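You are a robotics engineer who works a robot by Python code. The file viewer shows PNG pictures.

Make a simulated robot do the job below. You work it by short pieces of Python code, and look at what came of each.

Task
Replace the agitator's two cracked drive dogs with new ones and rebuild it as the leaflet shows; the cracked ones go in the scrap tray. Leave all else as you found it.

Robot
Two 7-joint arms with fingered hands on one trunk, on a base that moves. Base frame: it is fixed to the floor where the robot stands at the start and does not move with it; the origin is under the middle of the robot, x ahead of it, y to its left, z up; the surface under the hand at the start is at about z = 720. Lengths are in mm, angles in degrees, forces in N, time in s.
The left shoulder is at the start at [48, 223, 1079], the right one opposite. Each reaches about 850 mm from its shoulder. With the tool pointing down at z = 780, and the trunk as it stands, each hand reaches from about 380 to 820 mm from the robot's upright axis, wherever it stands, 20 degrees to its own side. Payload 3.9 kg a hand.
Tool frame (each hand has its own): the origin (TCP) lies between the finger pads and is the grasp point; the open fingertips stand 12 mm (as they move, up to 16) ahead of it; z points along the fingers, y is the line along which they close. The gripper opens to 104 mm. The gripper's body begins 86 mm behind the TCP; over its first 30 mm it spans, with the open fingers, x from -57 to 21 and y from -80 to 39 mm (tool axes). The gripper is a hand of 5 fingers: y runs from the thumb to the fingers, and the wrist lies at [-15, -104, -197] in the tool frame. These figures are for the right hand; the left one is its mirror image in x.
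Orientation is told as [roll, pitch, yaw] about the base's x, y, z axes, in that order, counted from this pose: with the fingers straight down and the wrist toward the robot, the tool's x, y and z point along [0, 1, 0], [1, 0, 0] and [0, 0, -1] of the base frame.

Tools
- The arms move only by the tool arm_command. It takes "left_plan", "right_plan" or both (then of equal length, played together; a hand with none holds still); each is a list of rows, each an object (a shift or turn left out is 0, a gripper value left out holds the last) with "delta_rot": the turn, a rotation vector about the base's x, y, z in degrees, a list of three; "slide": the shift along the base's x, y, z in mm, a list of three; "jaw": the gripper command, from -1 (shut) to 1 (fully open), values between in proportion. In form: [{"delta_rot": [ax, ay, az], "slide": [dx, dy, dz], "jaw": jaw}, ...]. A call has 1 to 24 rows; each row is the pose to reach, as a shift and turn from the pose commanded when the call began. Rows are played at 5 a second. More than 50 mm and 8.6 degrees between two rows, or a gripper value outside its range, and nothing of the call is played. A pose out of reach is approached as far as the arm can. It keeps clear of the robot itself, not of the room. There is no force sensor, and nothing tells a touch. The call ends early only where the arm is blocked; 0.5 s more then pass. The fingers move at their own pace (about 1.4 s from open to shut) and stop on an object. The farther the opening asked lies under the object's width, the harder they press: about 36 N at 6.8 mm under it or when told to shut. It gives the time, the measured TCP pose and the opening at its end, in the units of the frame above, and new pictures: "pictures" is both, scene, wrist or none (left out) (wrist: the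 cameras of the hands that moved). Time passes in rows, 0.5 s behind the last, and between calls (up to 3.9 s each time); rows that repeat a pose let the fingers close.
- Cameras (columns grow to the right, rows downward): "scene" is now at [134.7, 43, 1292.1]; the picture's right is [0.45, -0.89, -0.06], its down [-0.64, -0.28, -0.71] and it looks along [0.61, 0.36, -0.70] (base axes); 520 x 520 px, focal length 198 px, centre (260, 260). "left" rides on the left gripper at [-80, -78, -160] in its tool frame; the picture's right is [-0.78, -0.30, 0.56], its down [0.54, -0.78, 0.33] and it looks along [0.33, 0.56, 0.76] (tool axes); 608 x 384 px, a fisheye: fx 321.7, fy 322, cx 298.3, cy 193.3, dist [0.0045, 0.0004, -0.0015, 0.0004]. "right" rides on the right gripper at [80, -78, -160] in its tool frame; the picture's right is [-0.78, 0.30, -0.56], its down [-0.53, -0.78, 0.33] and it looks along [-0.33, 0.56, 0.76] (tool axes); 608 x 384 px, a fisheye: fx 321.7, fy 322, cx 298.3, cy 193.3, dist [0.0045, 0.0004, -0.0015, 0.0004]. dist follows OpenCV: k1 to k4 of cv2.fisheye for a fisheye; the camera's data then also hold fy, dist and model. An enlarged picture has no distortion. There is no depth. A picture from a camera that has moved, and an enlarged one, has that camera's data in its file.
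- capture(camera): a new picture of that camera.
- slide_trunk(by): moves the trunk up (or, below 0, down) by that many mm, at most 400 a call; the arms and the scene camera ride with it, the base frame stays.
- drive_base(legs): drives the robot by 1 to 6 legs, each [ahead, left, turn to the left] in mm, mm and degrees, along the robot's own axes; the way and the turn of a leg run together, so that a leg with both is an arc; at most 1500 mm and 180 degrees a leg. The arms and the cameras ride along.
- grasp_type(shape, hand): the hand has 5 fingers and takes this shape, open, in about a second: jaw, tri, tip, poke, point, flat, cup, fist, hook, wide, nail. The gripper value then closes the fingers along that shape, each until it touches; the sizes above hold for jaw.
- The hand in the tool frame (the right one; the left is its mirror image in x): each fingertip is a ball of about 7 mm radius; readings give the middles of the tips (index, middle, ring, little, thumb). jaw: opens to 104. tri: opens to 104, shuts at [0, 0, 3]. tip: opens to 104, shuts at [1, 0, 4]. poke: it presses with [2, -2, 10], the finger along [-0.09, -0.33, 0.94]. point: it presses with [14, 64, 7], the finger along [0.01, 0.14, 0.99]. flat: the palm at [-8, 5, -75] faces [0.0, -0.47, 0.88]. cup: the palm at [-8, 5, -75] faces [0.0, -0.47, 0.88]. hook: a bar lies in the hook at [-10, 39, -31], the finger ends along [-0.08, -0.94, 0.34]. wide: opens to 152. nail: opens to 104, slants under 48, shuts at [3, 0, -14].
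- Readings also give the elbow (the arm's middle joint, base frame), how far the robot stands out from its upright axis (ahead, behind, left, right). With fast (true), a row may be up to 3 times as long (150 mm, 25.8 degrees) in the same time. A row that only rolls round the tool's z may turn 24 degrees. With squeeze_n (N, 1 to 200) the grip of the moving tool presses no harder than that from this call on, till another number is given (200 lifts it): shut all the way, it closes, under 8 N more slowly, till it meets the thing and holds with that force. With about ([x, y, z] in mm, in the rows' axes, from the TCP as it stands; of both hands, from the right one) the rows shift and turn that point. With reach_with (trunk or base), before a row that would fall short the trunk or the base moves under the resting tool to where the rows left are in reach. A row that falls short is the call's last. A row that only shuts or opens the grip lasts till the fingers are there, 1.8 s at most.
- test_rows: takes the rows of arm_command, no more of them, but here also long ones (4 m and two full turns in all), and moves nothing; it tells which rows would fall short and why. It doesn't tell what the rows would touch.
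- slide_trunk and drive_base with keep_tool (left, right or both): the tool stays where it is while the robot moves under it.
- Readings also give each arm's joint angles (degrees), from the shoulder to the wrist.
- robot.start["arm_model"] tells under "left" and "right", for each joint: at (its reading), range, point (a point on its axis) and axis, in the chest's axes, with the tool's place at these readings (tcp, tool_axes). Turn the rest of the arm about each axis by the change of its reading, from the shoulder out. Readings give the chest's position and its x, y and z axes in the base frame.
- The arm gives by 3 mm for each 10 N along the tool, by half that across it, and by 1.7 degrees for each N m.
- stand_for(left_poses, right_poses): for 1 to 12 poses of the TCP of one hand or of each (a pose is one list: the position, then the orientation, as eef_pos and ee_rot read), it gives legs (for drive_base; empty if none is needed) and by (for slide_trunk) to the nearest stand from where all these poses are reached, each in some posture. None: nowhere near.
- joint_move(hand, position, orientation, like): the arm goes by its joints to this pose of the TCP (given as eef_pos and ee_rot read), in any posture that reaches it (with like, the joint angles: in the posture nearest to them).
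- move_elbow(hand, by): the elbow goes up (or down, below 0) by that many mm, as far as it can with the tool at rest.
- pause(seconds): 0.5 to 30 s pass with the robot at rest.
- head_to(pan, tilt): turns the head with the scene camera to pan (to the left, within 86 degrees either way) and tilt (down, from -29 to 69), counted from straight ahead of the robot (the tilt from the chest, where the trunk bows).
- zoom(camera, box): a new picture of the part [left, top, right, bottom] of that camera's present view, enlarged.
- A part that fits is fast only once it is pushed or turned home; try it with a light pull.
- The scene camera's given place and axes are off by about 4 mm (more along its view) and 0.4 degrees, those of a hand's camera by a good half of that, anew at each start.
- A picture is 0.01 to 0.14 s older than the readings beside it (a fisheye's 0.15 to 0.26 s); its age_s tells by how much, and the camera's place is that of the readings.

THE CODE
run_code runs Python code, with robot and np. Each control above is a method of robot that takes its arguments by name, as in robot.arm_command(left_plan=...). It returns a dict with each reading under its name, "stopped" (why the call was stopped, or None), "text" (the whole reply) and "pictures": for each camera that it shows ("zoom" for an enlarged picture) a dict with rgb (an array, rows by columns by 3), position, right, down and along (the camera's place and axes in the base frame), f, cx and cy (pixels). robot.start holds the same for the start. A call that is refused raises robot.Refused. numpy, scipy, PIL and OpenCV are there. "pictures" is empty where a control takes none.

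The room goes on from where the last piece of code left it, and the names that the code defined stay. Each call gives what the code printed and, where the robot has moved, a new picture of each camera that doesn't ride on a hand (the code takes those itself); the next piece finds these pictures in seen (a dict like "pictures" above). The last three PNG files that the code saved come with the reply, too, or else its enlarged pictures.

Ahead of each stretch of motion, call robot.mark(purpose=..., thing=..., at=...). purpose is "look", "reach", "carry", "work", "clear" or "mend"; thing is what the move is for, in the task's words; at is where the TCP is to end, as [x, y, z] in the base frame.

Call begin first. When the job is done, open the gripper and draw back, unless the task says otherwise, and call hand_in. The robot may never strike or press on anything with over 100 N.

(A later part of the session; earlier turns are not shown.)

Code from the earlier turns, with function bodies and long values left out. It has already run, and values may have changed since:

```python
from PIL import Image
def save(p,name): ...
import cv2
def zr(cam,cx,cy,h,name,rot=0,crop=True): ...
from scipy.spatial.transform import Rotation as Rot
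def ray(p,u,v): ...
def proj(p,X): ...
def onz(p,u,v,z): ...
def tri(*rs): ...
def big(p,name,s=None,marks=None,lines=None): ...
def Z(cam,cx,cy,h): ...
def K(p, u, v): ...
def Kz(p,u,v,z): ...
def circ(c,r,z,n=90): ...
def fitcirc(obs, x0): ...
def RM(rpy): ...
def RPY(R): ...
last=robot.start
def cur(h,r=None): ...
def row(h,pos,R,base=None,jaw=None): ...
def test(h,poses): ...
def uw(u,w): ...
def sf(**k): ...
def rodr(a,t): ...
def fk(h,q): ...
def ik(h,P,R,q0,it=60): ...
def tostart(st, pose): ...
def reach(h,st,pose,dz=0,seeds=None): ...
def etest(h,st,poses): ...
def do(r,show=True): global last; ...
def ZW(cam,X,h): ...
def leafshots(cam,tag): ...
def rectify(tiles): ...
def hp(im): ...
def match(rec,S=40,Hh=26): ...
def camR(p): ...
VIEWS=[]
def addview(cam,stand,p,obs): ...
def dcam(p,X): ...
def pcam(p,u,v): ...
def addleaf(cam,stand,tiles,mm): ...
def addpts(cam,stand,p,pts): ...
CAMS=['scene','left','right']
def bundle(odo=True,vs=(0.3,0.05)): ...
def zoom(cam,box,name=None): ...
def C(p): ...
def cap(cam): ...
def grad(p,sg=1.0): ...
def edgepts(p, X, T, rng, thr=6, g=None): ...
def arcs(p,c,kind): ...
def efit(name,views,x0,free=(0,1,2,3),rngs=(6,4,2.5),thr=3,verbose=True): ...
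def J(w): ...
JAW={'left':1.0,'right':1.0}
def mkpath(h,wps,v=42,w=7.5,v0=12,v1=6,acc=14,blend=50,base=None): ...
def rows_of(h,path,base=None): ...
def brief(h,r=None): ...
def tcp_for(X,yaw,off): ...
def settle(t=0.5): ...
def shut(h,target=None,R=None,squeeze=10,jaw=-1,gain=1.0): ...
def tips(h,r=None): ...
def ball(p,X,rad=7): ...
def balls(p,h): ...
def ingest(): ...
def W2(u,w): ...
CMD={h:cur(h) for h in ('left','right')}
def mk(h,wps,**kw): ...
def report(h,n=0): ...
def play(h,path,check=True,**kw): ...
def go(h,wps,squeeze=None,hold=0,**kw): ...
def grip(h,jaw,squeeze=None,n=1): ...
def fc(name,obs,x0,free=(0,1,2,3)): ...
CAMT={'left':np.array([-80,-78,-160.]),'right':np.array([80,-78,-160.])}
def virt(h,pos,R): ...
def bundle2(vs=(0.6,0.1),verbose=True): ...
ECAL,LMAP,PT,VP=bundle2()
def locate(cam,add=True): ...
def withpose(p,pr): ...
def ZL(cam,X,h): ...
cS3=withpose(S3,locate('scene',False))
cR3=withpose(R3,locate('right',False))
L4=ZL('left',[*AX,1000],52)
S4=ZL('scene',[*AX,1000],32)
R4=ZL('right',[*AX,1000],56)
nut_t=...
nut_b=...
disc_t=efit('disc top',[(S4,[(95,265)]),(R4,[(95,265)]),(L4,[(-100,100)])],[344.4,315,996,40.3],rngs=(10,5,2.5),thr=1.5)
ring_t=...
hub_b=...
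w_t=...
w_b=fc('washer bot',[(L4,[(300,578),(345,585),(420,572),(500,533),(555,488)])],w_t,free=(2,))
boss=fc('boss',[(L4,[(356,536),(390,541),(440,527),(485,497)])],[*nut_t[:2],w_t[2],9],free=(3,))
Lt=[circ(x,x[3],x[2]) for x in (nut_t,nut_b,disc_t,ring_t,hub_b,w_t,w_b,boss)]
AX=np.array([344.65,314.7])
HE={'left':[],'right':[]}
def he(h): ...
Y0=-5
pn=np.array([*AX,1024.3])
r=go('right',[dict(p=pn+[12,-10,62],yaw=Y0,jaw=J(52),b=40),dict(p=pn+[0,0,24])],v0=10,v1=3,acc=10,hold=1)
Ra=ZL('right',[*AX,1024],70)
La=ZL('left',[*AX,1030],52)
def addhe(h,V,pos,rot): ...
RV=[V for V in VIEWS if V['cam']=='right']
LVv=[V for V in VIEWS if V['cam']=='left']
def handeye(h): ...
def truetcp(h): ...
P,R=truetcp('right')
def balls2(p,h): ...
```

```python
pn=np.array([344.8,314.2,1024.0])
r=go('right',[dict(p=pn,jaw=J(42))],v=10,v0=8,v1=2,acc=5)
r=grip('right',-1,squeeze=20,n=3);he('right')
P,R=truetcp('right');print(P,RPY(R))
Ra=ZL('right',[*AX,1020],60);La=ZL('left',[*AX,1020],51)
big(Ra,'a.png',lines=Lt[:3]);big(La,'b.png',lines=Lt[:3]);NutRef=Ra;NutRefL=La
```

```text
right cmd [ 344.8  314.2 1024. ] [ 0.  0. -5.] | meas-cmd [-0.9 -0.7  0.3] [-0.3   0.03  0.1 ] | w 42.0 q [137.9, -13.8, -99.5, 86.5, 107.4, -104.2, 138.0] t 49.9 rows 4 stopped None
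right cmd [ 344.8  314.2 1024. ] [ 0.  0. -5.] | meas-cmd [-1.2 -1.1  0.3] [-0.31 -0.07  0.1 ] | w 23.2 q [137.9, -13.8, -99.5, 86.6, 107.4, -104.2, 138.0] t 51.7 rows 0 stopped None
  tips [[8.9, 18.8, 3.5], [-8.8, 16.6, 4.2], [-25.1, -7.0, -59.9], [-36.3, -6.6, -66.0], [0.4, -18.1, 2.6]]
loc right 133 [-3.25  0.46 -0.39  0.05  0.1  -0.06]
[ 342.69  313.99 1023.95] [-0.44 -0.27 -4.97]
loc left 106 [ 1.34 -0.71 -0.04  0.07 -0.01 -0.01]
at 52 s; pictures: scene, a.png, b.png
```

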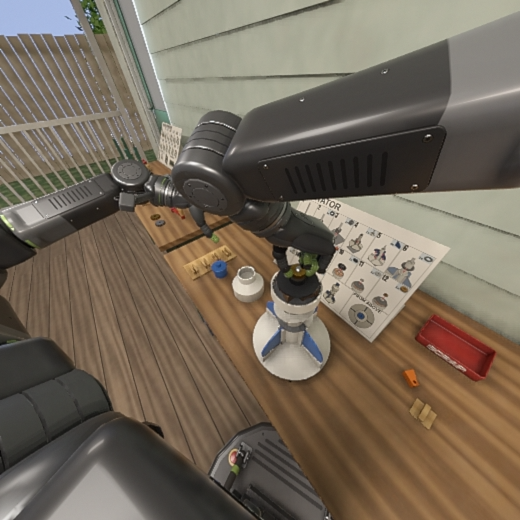

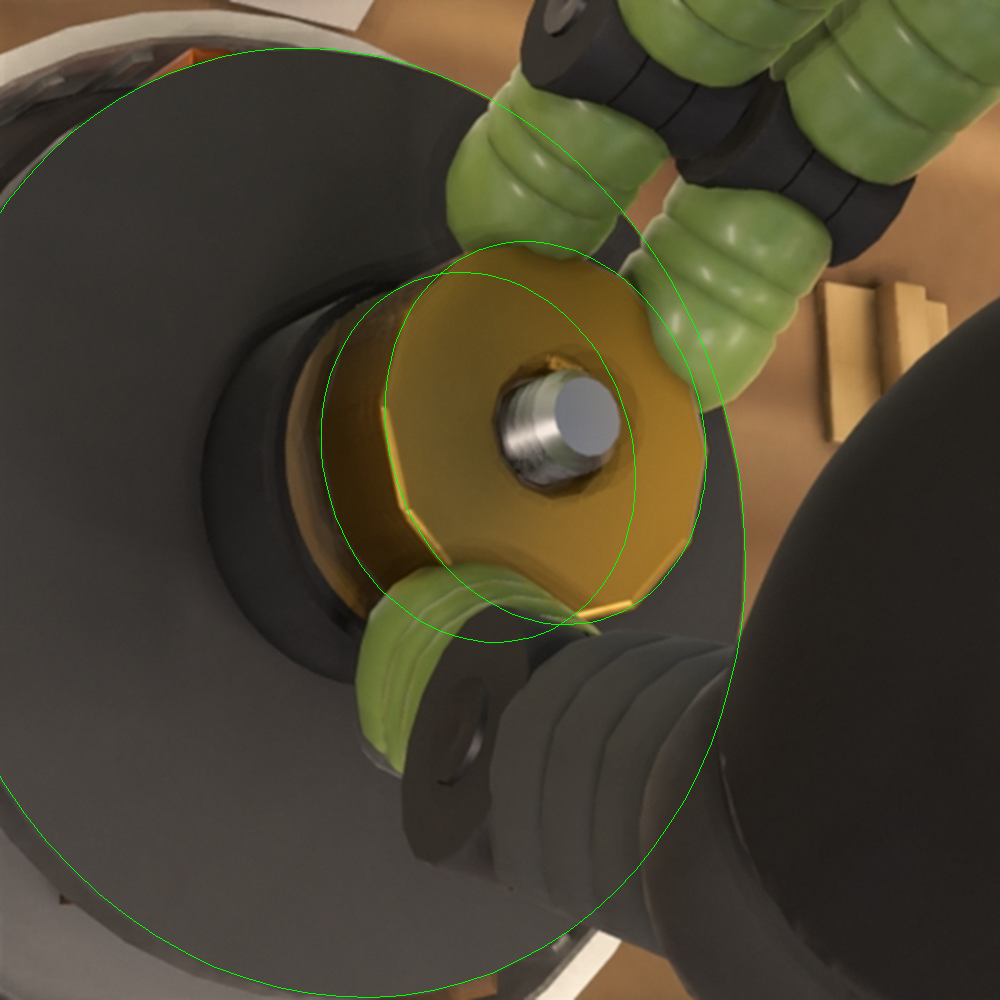

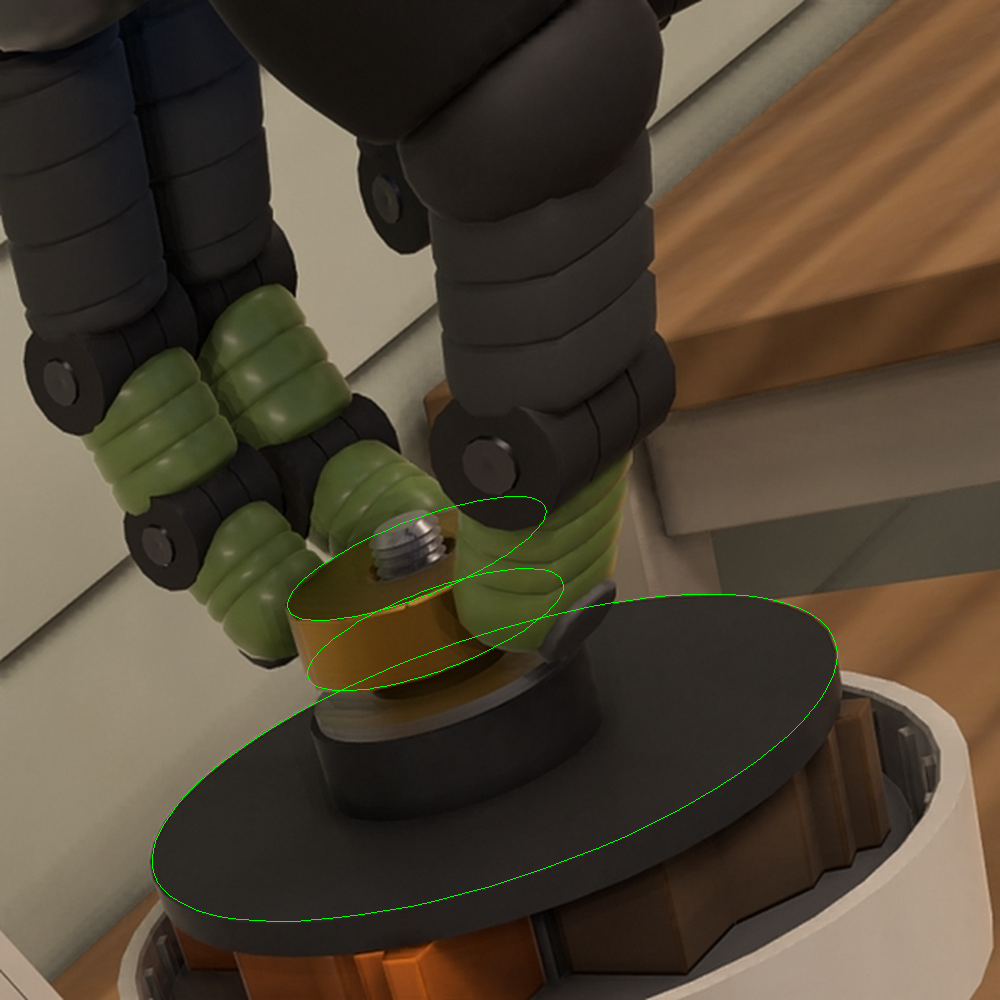

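```python
def turnpath(h,Cc,dyaw,dz,step=8.3,ease=True):
    p0,Rs=CMD[h];n=int(np.ceil(abs(dyaw)/step+(1 if ease else 0)))
    w=np.ones(n)
    if ease and n>3: w[0]=w[-1]=0.5
    s=np.cumsum(w)/w.sum();out=[]
    for t in s:
        Q=Rot.from_euler('z',dyaw*t,degrees=True).as_matrix();c=np.array([*Cc,p0[2]])
        out.append((c+Q@(p0-c)+[0,0,dz*t],Q@Rs,JAW[h]))
    return out
Cc=pn[:2]+[1.3,1.2]
robot.mark(purpose='work',thing='nut',at=pn.tolist())
r=play('right',turnpath('right',Cc,90,1.0));print(r['right_fingertips']);he('right')
P,R=truetcp('right');print(P,RPY(R))
Ra=ZL('right',[*AX,1020],60);La=ZL('left',[*AX,1020],51)
big(Ra,'a.png',lines=Lt[:3]);big(La,'b.png',lines=Lt[:3])
```

```text
right cmd [ 347.3  314.1 1025. ] [ 0.  0. 85.] | meas-cmd [-2.3 -0.4 -0.3] [-0.1   0.01  0.1 ] | w 21.1 q [122.2, 13.5, -86.8, 111.5, 84.0, -69.2, 61.2] t 54.5 rows 12 stopped None
[[8.9, 17.8, 2.9], [-9.1, 17.1, 3.7], [-24.5, -2.9, -66.0], [-37.3, -6.4, -70.7], [0.4, -18.1, 2.6]]
loc right 37 [-2.08  1.21  0.29 -0.92  0.6   1.49]
[ 346.05  312.55 1024.64] [ 0.02  0.06 83.23]
loc left 106 [ 1.22 -1.31  1.14  0.05 -0.06  0.04]
at 54 s; pictures: scene, a.png, b.png
```

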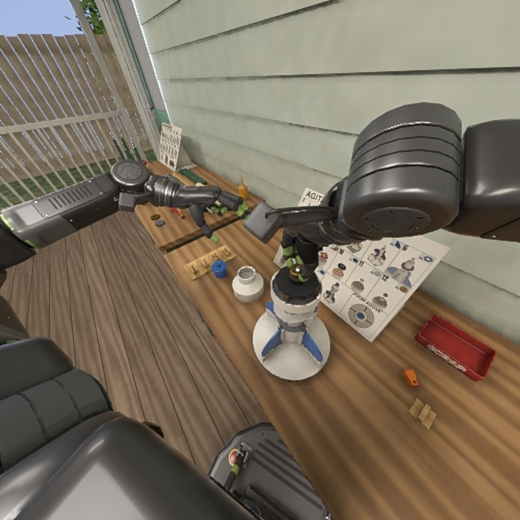

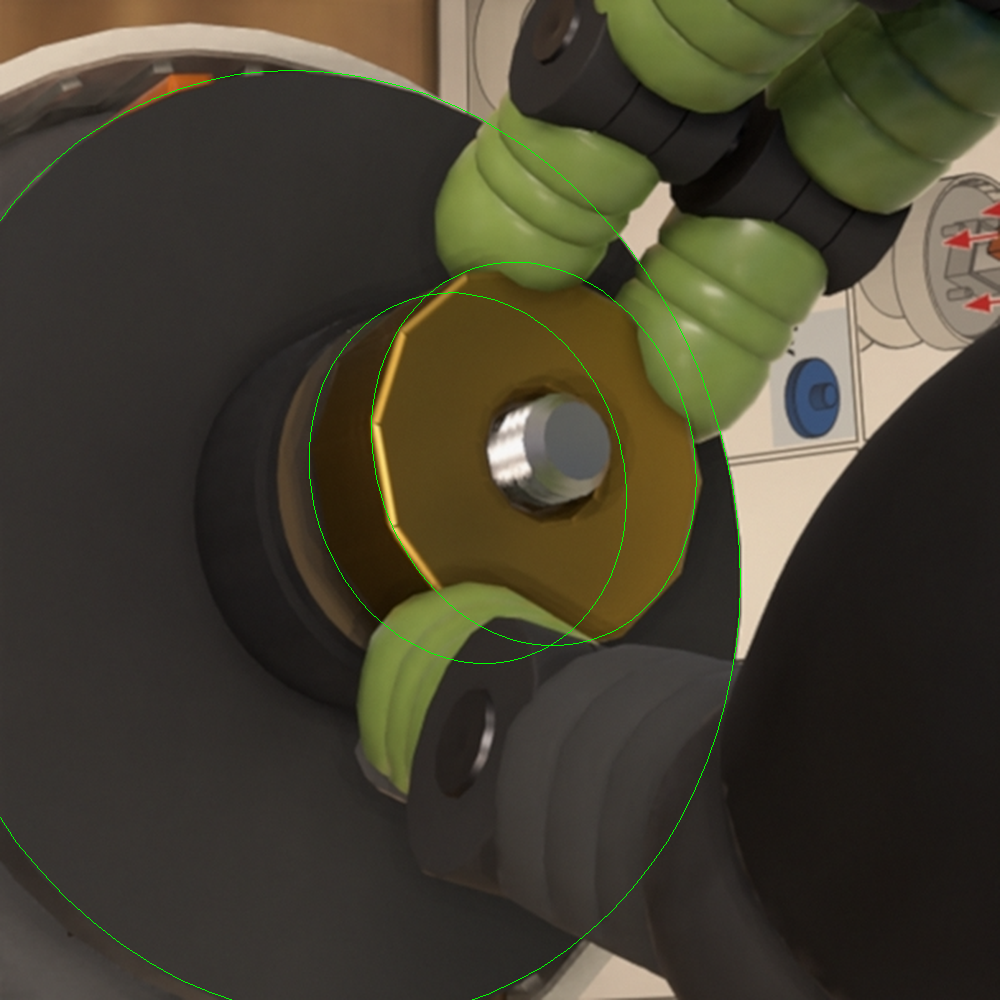

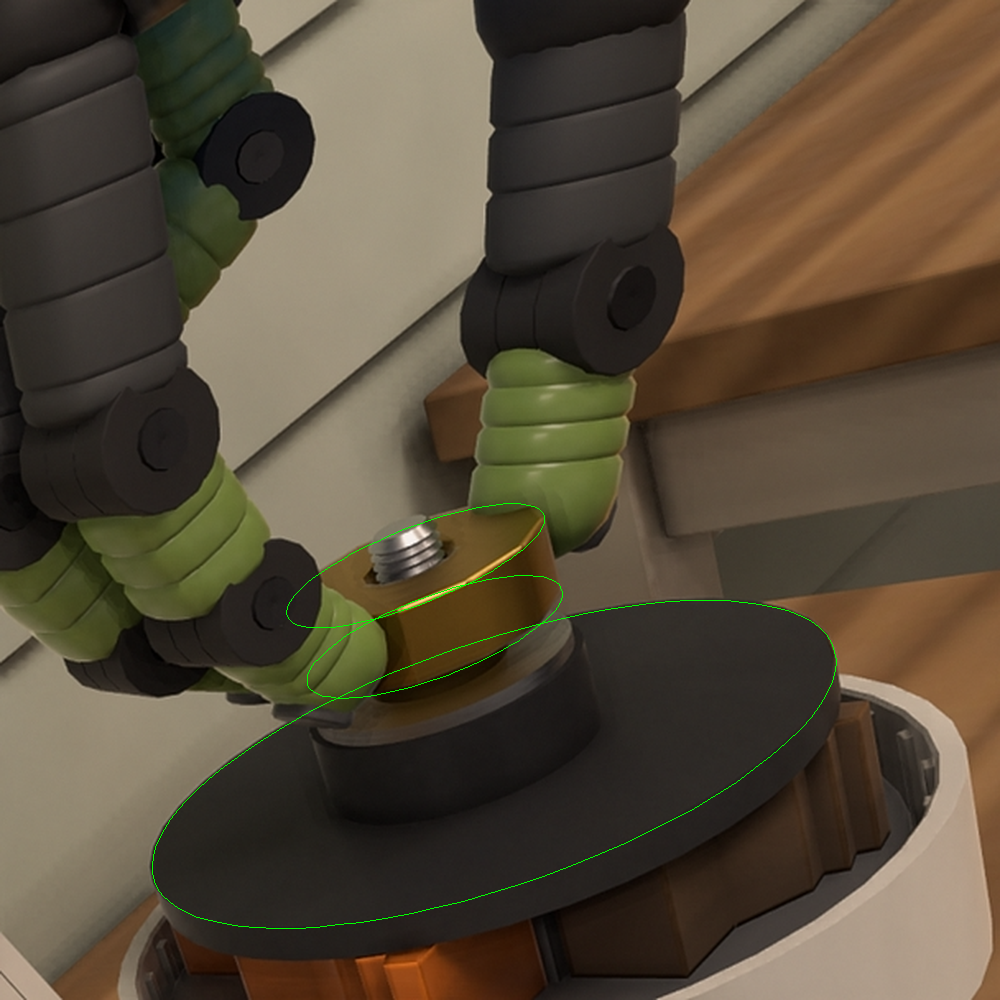

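```python
def bear(p,pts,z): return np.round([np.degrees(np.arctan2(*(Kz(p,u,v,z)[:2]-AX)[::-1]))%30 for u,v in pts],1)
print(bear(NutRef,[(384,407),(403,507),(689,540),(631,604)],1024.7),bear(Ra,[(375,425),(392,524),(402,333),(700,480)],1025))
r=play('right',turnpath('right',Cc+[-0.4,0],105,1.0));print(r['right_fingertips']);he('right')
Ra=ZL('right',[*AX,1020],60);La=ZL('left',[*AX,1020],51);Sa=ZL('scene',[*AX,1020],22)
big(Ra,'a.png',lines=Lt[:3]);big(La,'b.png',lines=Lt[:3]);big(Sa,'c.png',lines=Lt[:3])
```

```text
[17.1 16.  17.9 16.8] [14.5 13.7 13.9 12.8]
right cmd [ 346.54  317.28 1026.  ] [   0.    0. -170.] | meas-cmd [-1.14 -1.38 -1.1 ] [ 0.14  0.33 -0.  ] | w 22.0 q [101.7, -0.8, -68.6, 71.2, 123.7, -98.7, -66.2] t 57.6 rows 14 stopped None
[[8.6, 19.9, 3.8], [-9.3, 17.3, 3.9], [-24.5, -2.9, -66.0], [-37.3, -6.4, -70.7], [-0.2, -17.6, 2.6]]
loc right no leaflet 0
loc left 106 [ 1.93 -2.11  0.84  0.06 -0.05  0.05]
loc scene 81 [-0.5  -0.08 -0.46  0.01  0.02 -0.02]
at 58 s; pictures: scene, a.png, b.png, c.png
```

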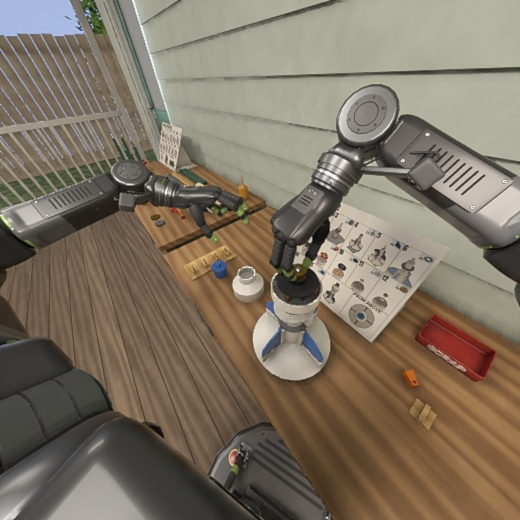

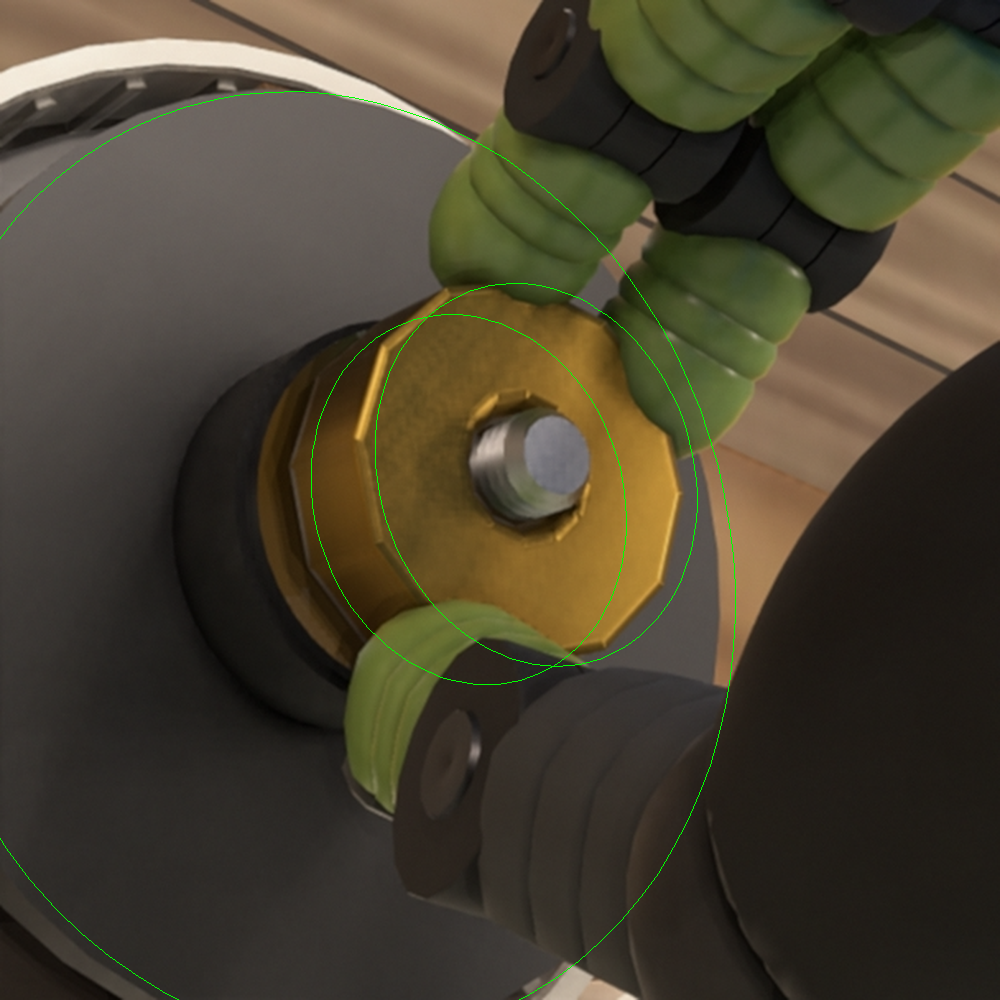

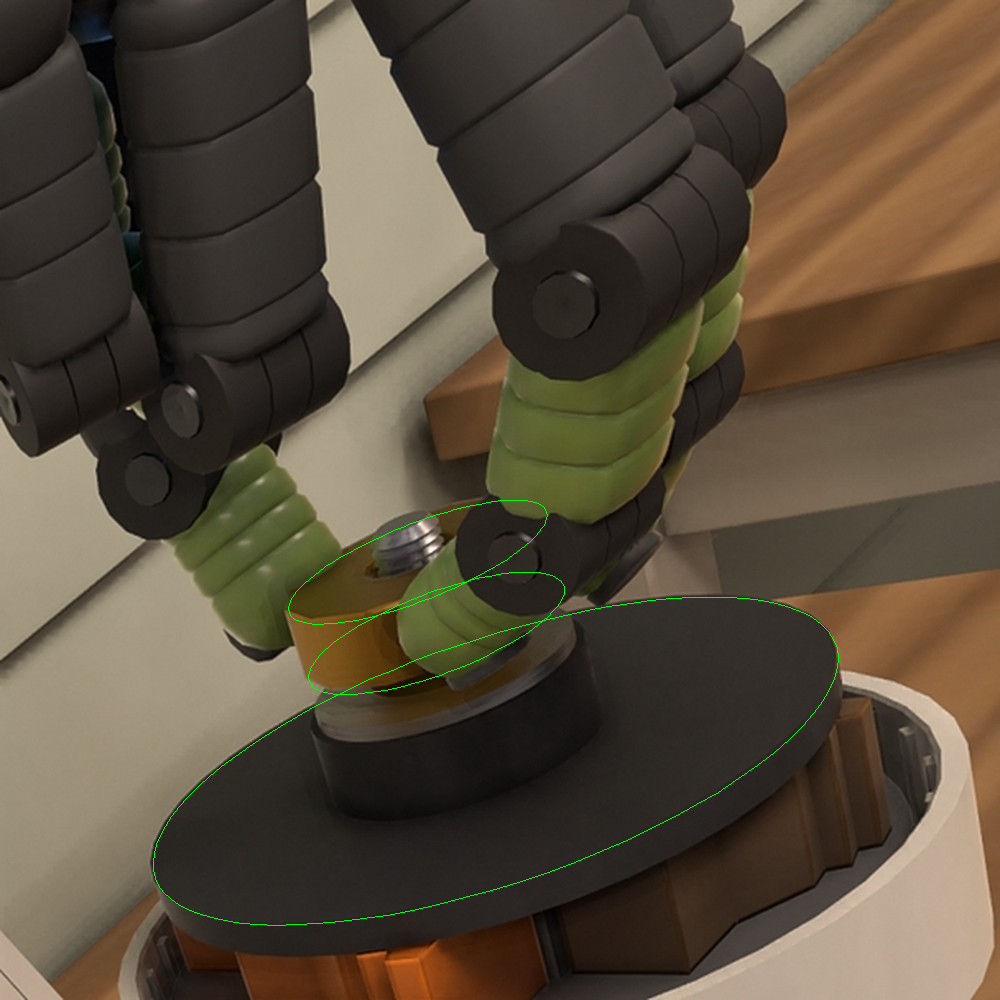

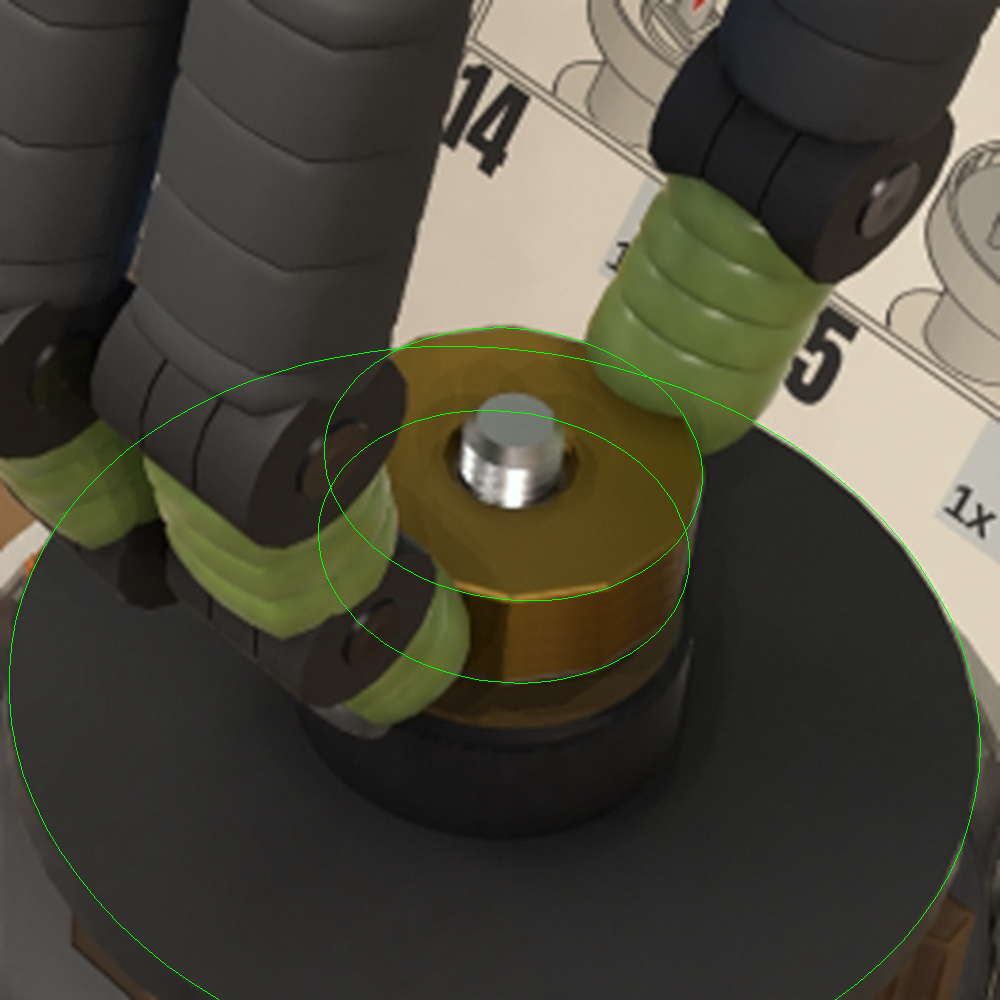

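```python
def nutz(La,z0=1025):
    return efit('nut top',[(La,[(-100,-20)]),],[*AX,z0,14.8],free=(2,),rngs=(5,3))
print(bear(Sa,[(512,598),(608,586),(677,546)],1025.3))
r=go('right',[dict(p=CMD['right'][0]+[0,0,4])],v=2,v0=2,v1=2,hold=1);print(r['right_fingertips']);he('right')
La=ZL('left',[*AX,1020],51);Sa=ZL('scene',[*AX,1020],22)
big(La,'b.png',lines=Lt[:3]);big(Sa,'c.png',lines=Lt[:3])
```

```text
[ 0.8  0.4 27.8]
right cmd [ 346.54  317.28 1030.  ] [   0.    0. -170.] | meas-cmd [-0.64 -1.68 -4.6 ] [-0.12  0.08  0.1 ] | w 22.5 q [101.8, -1.1, -68.6, 70.9, 123.6, -99.1, -66.1] t 58.3 rows 3 stopped None
[[8.6, 19.9, 3.8], [-10.4, 17.9, 3.6], [-24.5, -2.9, -66.0], [-37.3, -6.4, -70.7], [-0.2, -17.6, 2.6]]
loc left 106 [ 1.11 -0.91 -0.9   0.07 -0.01  0.02]
loc scene 81 [-0.57 -0.06 -0.58  0.02  0.03 -0.03]
at 58 s; pictures: scene, b.png, c.png
```

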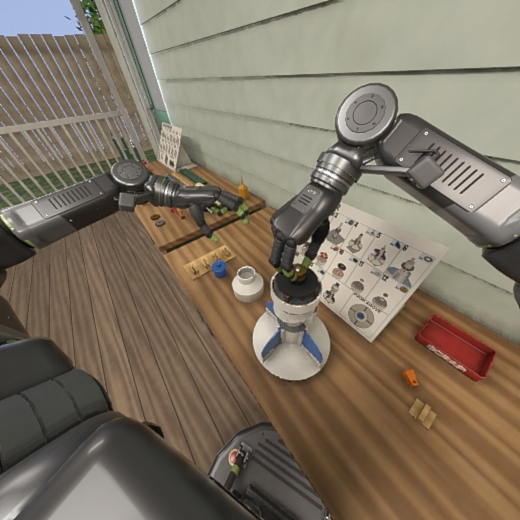

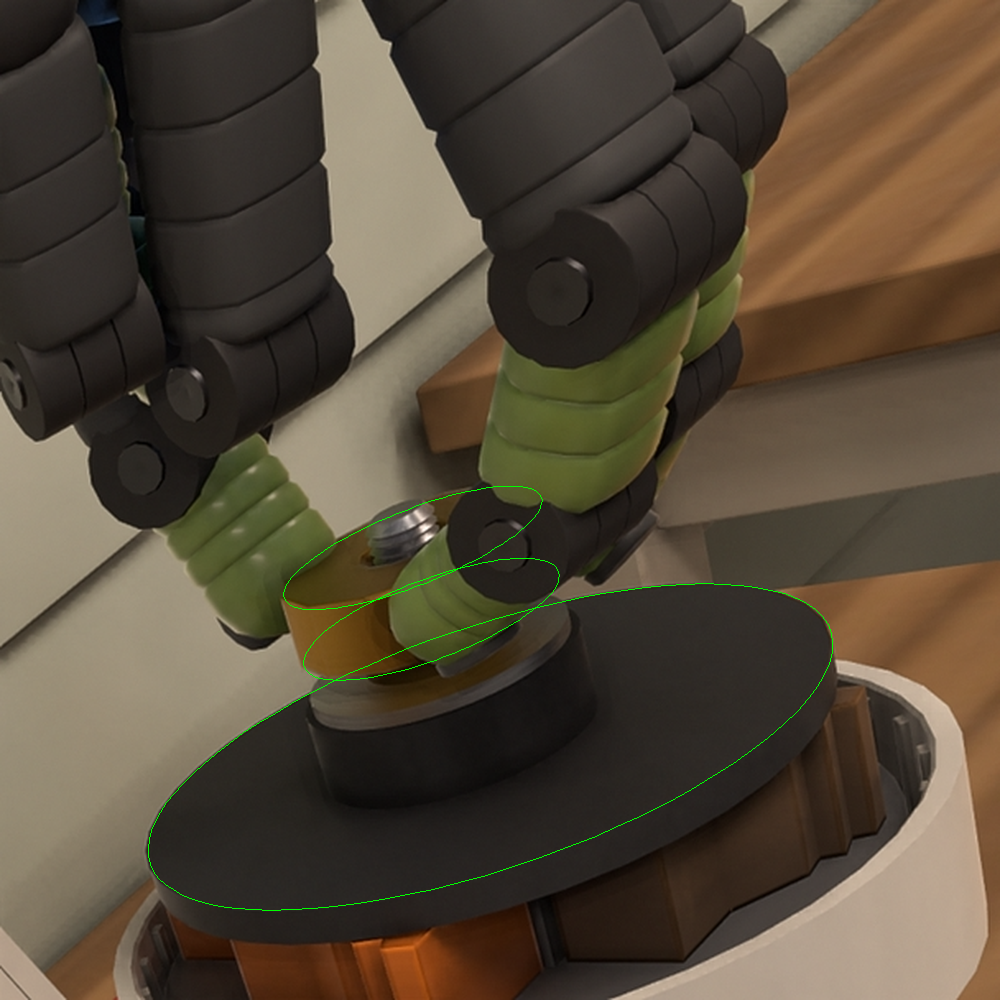

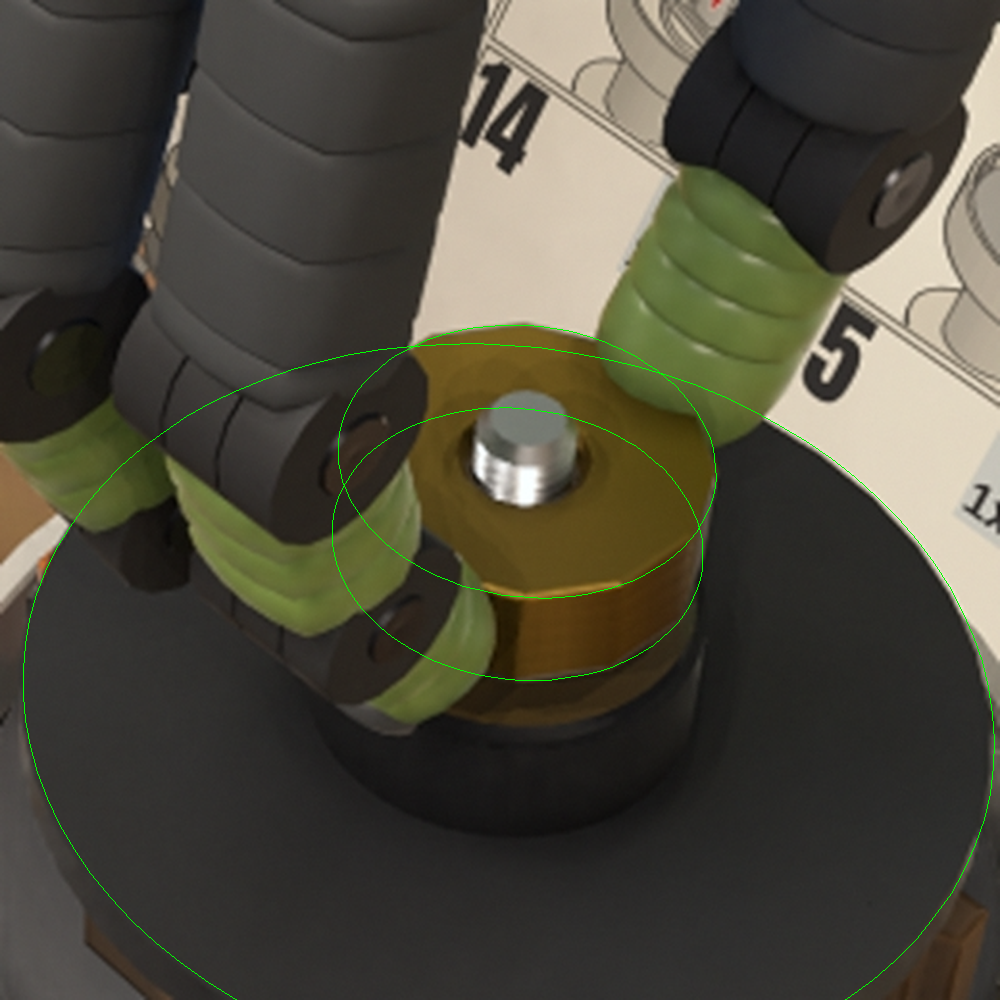

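```python
def patch(p,X,half=20,res=0.04):
    # view of the vertical plane through X facing the camera
    d=X-p['position'];a=np.cross(d,[0,0,1.]);a/=np.linalg.norm(a);g=np.arange(-half,half,res)
    G=X+g[None,:,None]*a+(-g)[:,None,None]*np.array([0,0,1.])
    uv=proj(p,G.reshape(-1,3)).reshape(len(g),len(g),2).astype(np.float32)
    return cv2.remap(p['rgb'],uv[...,0]-.5,uv[...,1]-.5,cv2.INTER_CUBIC)
X=np.array([*AX,1018.])
def grid(ims,name,step=25):
    im=np.hstack(ims).copy();im[::step,::4]=(0,255,0);Image.fromarray(im).save(name)
grid([patch(L4,X,18,.05),patch(La,X,18,.05)],'a.png',40)
grid([patch(S4,X,22,.06),patch(Sa,X,22,.06)],'b.png',40)
```

```text
at 58 s; pictures: a.png, b.png
```

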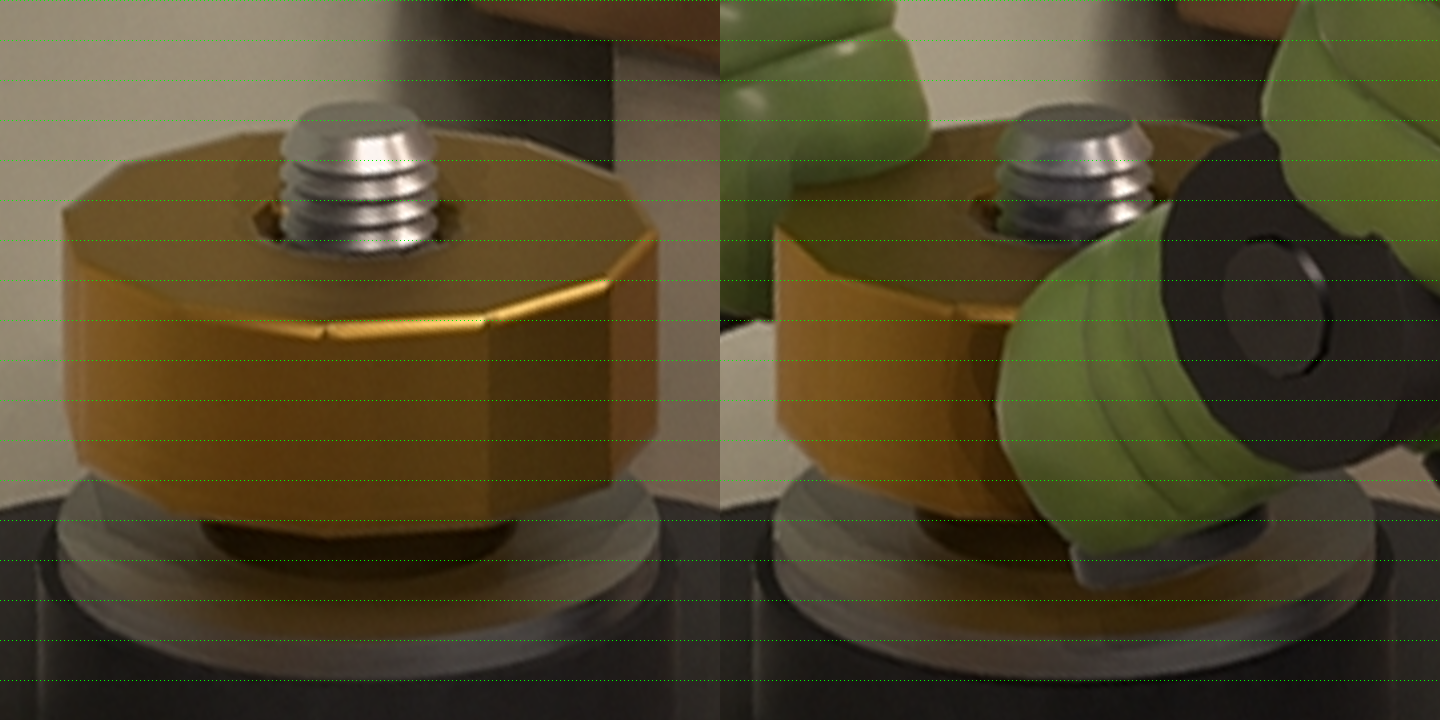

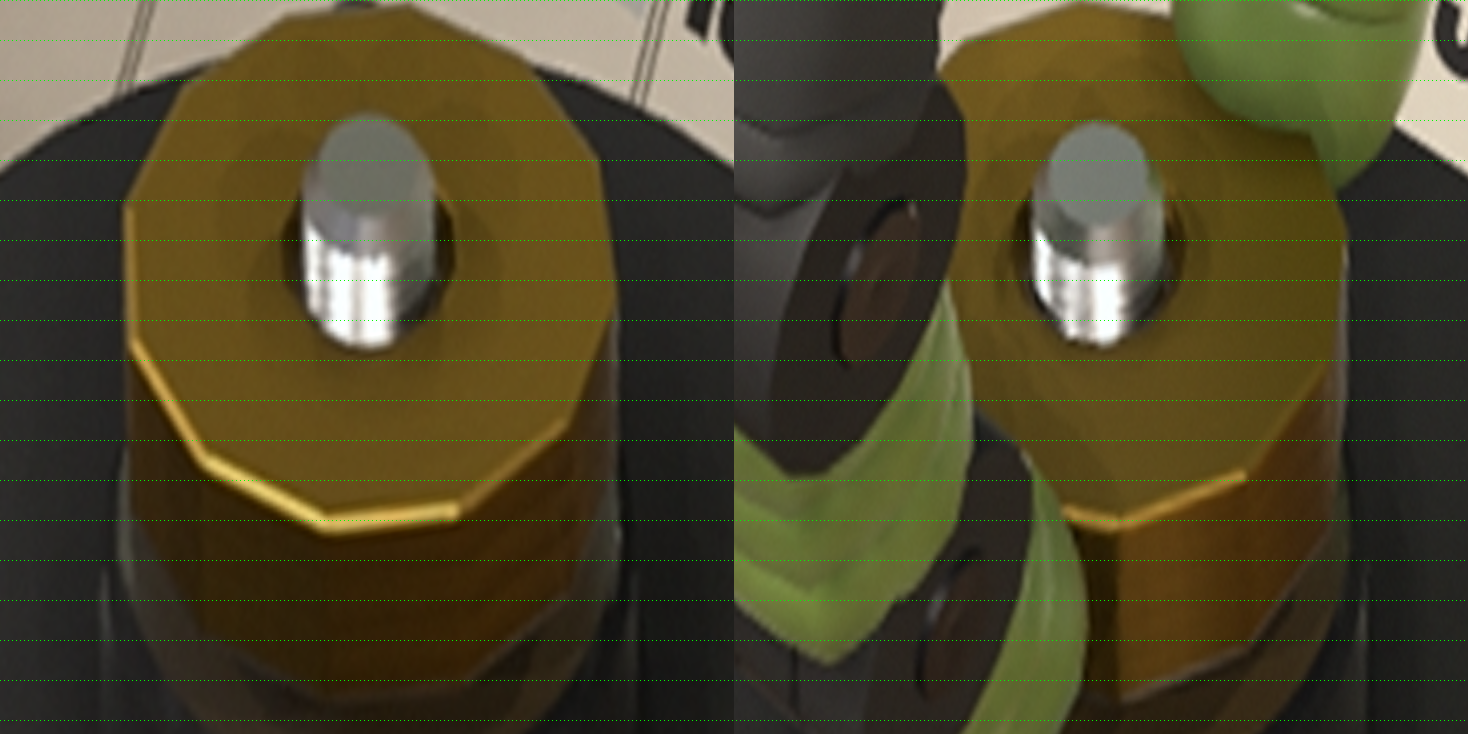

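```python
CC=np.array([345.8,315.5])
def tseq(h,poses):
    rows=[row(h,p[:3],RM(p[3:]),CMD[h]) for p in poses]
    return robot.test_rows(**{h+'_plan':rows})['text'].split('\n')[0][:250]
for y1 in (200,210,220,230):
    print(y1,tseq('right',[[*CC,1026,0,0,y] for y in np.linspace(190,y1,4)]))
for y0 in (-10,-15,-20,-25):
    print(y0,tseq('right',[[*CC,1026,0,0,y] for y in np.linspace(190,y0,12)]))
```

```text
200 every row is in reach
210 every row is in reach
220 every row is in reach
230 every row is in reach
-10 right hand would fall short: row 11, 12 (row 11: the arm would meet the robot's body; short by 0.0 mm and 124.0 degrees; another posture of the arm reaches the last pose; with reach_with the robot looks for a place from which the rows are in reach)
-15 right hand would fall short: row 11, 12 (row 11: the arm would meet the robot's body; short by 1.0 mm and 119.0 degrees; another posture of the arm reaches the last pose; with reach_with the robot looks for a place from which the rows are in reach)
-20 right hand would fall short: row 11, 12 (row 11: the arm would meet the robot's body; short by 0.0 mm and 115.0 degrees; another posture of the arm reaches the last pose; with reach_with the robot looks for a place from which the rows are in reach)
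-25 right hand would fall short: row 11, 12 (row 11: the arm would meet the robot's body; short by 1.0 mm and 110.0 degrees; the last pose is in reach with the trunk moved by 50.0 mm; with reach_with the robot looks for a place from which the rows are in
at 58 s; pictures: scene
```

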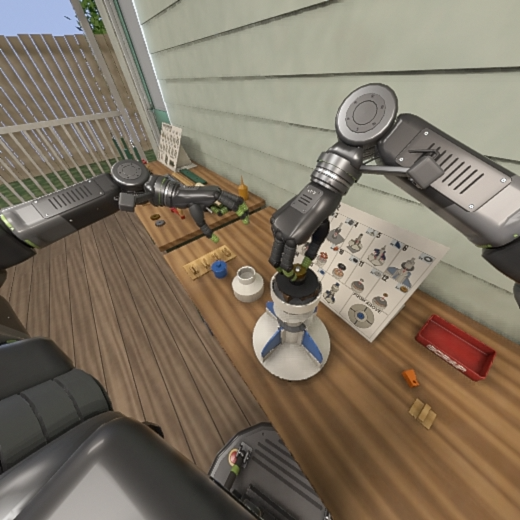

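```python
def yrows(h,dys,slide=(0,0,0)): return [{'delta_rot':[0,0,float(d)],'slide':[float(s) for s in slide]} for d in dys]
sl=np.array([*CC,1026])-CMD['right'][0]
for y0 in (-5,-10,-15,-20,-25):
    print(y0,robot.test_rows(right_plan=yrows('right',np.linspace(0,y0-190,12),sl))['text'].split('\n')[0][:200])
for y1 in (220,230,240,250):
    print(y1,robot.test_rows(right_plan=yrows('right',list(np.linspace(0,y1-190,4))+list(np.linspace(y1-190,-200,12))[1:],sl))['text'].split('\n')[0][:200])
q=last['right_joint angles']
Cp=np.array(last['chest position']);Ca=np.array(last['chest axes']).T
for y in (200,210,220,230,240):
    q,e,pts=ik('right',Ca.T@(np.array([*AX,1026])-Cp),Ca.T@RM([0,0,y]),q);print(y,q.round(),round(e,1),(Cp+Ca@pts[3]).round())
```

```text
-5 every row is in reach
-10 every row is in reach
-15 every row is in reach
-20 every row is in reach
-25 every row is in reach
220 every row is in reach
230 every row is in reach
240 every row is in reach
250 right hand would fall short: row 4 (row 4: the arm would meet the robot's body; short by 0.0 mm and 5.0 degrees; another posture of the arm reaches the last pose; with reach_with the robot looks for a
200 [ 107.   -3.  -77.   66.  132. -101.  -78.] 0.0 [ 533.   89. 1141.]
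210 [ 110.   -6.  -81.   62.  135. -105.  -89.] 0.0 [ 517.   99. 1154.]
220 [ 112.  -10.  -85.   57.  138. -110. -100.] 0.1 [ 499.  108. 1166.]
230 [ 115.  -13.  -89.   54.  140. -114. -111.] 0.1 [ 481.  116. 1177.]
240 [ 119.  -16.  -95.   51.  143. -115. -123.] 12.7 [ 462.  121. 1192.]
at 58 s; pictures: scene
```

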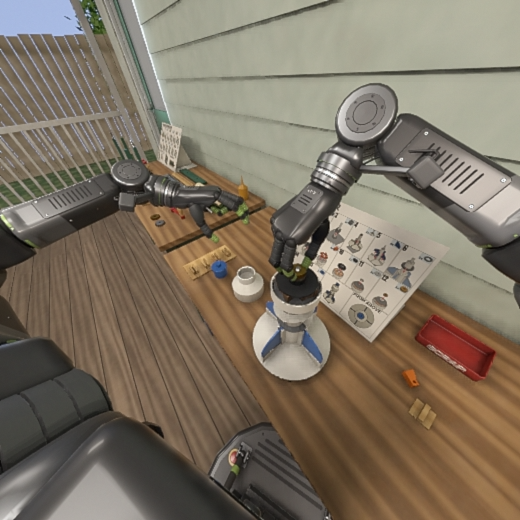

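```python
YAW={'right':190.0}
def prof(total,step):
    n=int(np.ceil(abs(total)/step+1.2));w=np.ones(n);w[0]=w[-1]=0.4
    if n<4:w[:]=1
    return total*np.cumsum(w)/w.sum()
def send(h,rows,squeeze=None):
    k={} if squeeze is None else {'squeeze_n':squeeze}
    t=robot.test_rows(**{h+'_plan':rows})['text']
    if not t.startswith('every row'): raise RuntimeError('NOT PLAYED: '+t)
    r=do(robot.arm_command(**{h+'_plan':rows},**k),False)
    if r['stopped']: CMD[h]=cur(h);raise RuntimeError('STOPPED '+r['text'])
    L=rows[-1];CMD[h]=(CMD[h][0]+np.array(L.get('slide',[0,0,0])),Rot.from_rotvec(L.get('delta_rot',[0,0,0]),degrees=True).as_matrix()@CMD[h][1])
    for q in rows:
        if 'jaw' in q: JAW[h]=q['jaw']
    report(h,len(rows));return r
def rr(sl,dy,jaw=None):
    d={'slide':[float(s) for s in sl],'delta_rot':[0,0,float(dy)]}
    if jaw is not None:d['jaw']=float(jaw)
    return d
def swing_back(z,y1,step=21,w=50):
    # let go, swing to yaw y1, grip
    sl=np.array([*CC,z])-CMD['right'][0];dy=y1-YAW['right']
    rows=[rr(sl,0,J(w)),rr(sl,0,J(w)),rr(sl,0,J(w))]+[rr(sl,a) for a in prof(dy,step)]
    rows[-1]['jaw']=J(40)
    rows+=[rr(sl,dy,-1)]
    r=send('right',rows,20);YAW['right']=y1;return r
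def stroke(z,y1,step=16):
    sl=np.array([*CC,z])-CMD['right'][0];dy=y1-YAW['right']
    rows=[rr(sl,0)]+[rr(sl,a) for a in prof(dy,step)]
    r=send('right',rows);YAW['right']=y1;return r
TURN=195
r=stroke(1026.5,220);TURN+=30
r=swing_back(1024.2,-10);print(r['right_fingertips'])
Ra=ZL('right',[*AX,1020],60);La=ZL('left',[*AX,1020],51)
big(Ra,'a.png',lines=Lt[:3]);big(La,'b.png',lines=Lt[:3])
```

```text
right cmd [ 345.8  315.5 1026.5] [   0.    0. -140.] | meas-cmd [ 0.6  1.5 -1.5] [ 0.04  0.42 -0.1 ] | w 22.6 q [112.0, -9.0, -84.3, 57.6, 138.0, -110.0, -99.8] t 59.8 rows 5 stopped None
right cmd [ 345.8  315.5 1024.2] [  0.   0. -10.] | meas-cmd [ 0.3 -0.3  0.6] [ 0.18 -0.13  0.1 ] | w 21.8 q [137.6, -14.9, -100.4, 84.1, 109.1, -105.6, 141.2] t 65.5 rows 17 stopped None
[[8.8, 16.5, 4.4], [-9.3, 15.2, 3.3], [-24.9, -7.1, -60.9], [-36.2, -7.7, -66.8], [0.6, -19.9, 2.1]]
loc right 133 [-3.42 -0.05 -1.53  0.08  0.11  0.1 ]
loc left 106 [ 1.09 -1.27  0.55  0.14  0.    0.09]
at 66 s; pictures: scene, a.png, b.png
```

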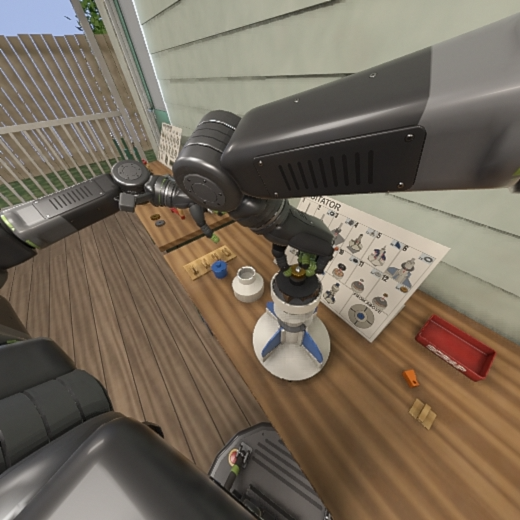

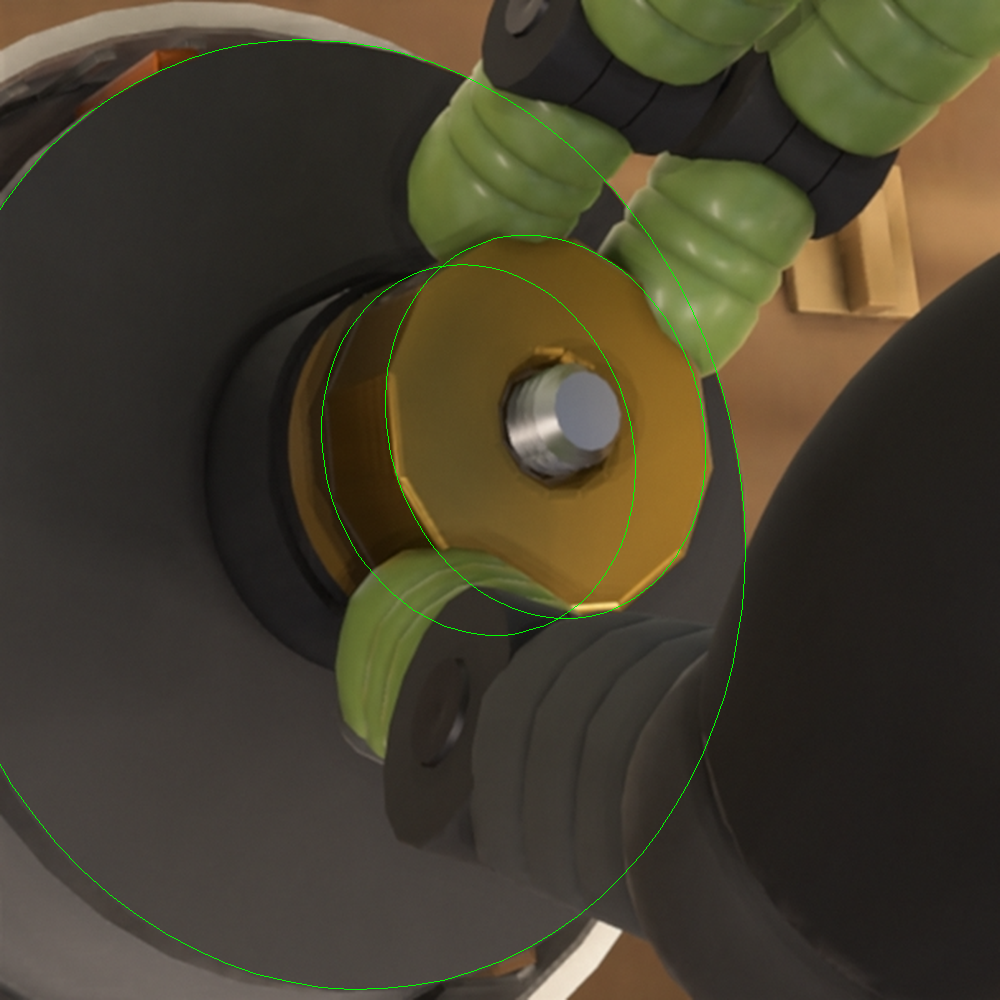

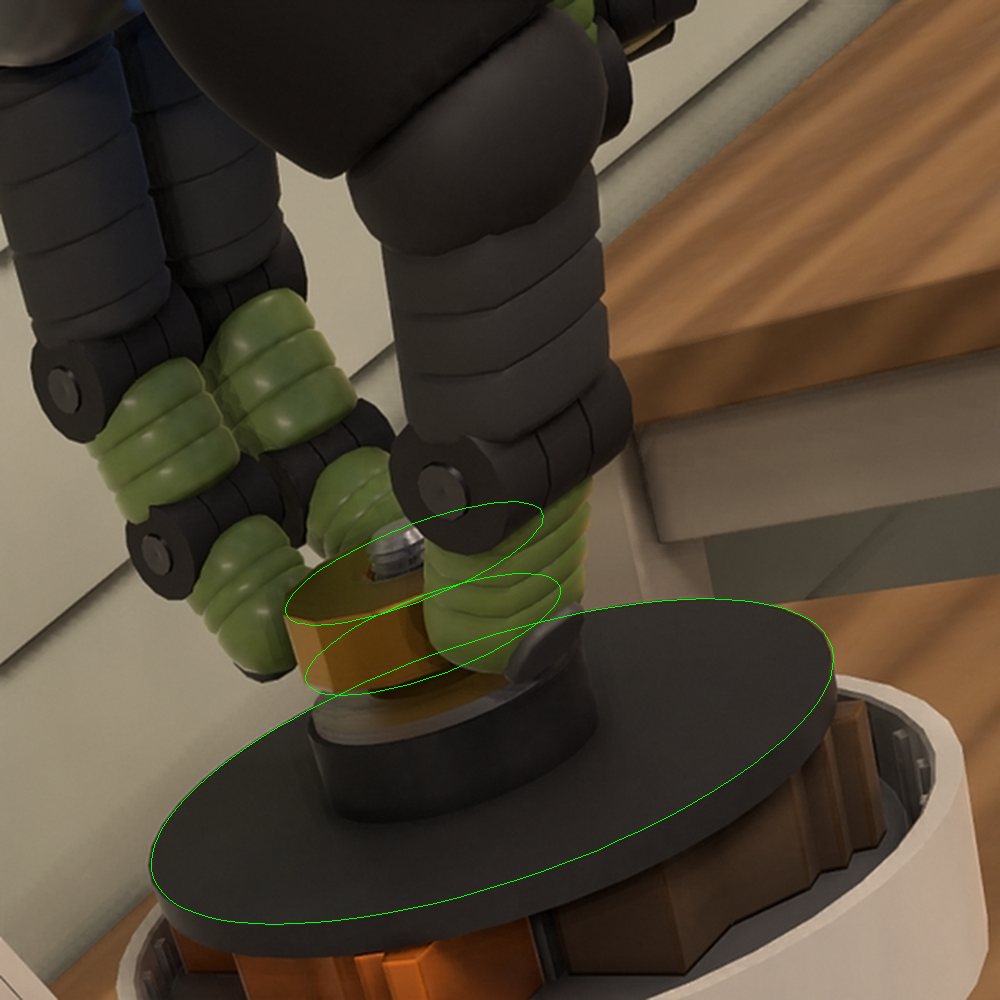

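```python
CC=np.array([345.3,315.2])
r=stroke(1027.5,220);TURN+=230;print(r['right_fingertips'])
La=ZL('left',[*AX,1020],51);Sa=ZL('scene',[*AX,1020],22)
grid([patch(L4,X,18,.05),patch(La,X,18,.05)],'a.png',40)
grid([patch(S4,X+[0,0,4],22,.06),patch(Sa,X+[0,0,4],22,.06)],'b.png',40)
```

```text
right cmd [ 345.3  315.2 1027.5] [   0.    0. -140.] | meas-cmd [-1.1  0.3 -1.1] [0.17 0.27 0.2 ] | w 18.6 q [110.4, -9.0, -82.2, 57.9, 135.8, -110.9, -98.9] t 69.3 rows 17 stopped None
[[8.8, 16.5, 4.4], [-9.2, 15.8, 4.2], [-24.9, -3.4, -66.5], [-36.6, -6.1, -71.0], [0.2, -19.1, 1.6]]
loc left 106 [ 0.85 -1.41  1.13  0.19 -0.03  0.12]
loc scene 88 [-0.36 -0.05 -0.24  0.01  0.02 -0.02]
at 69 s; pictures: scene, a.png, b.png
```

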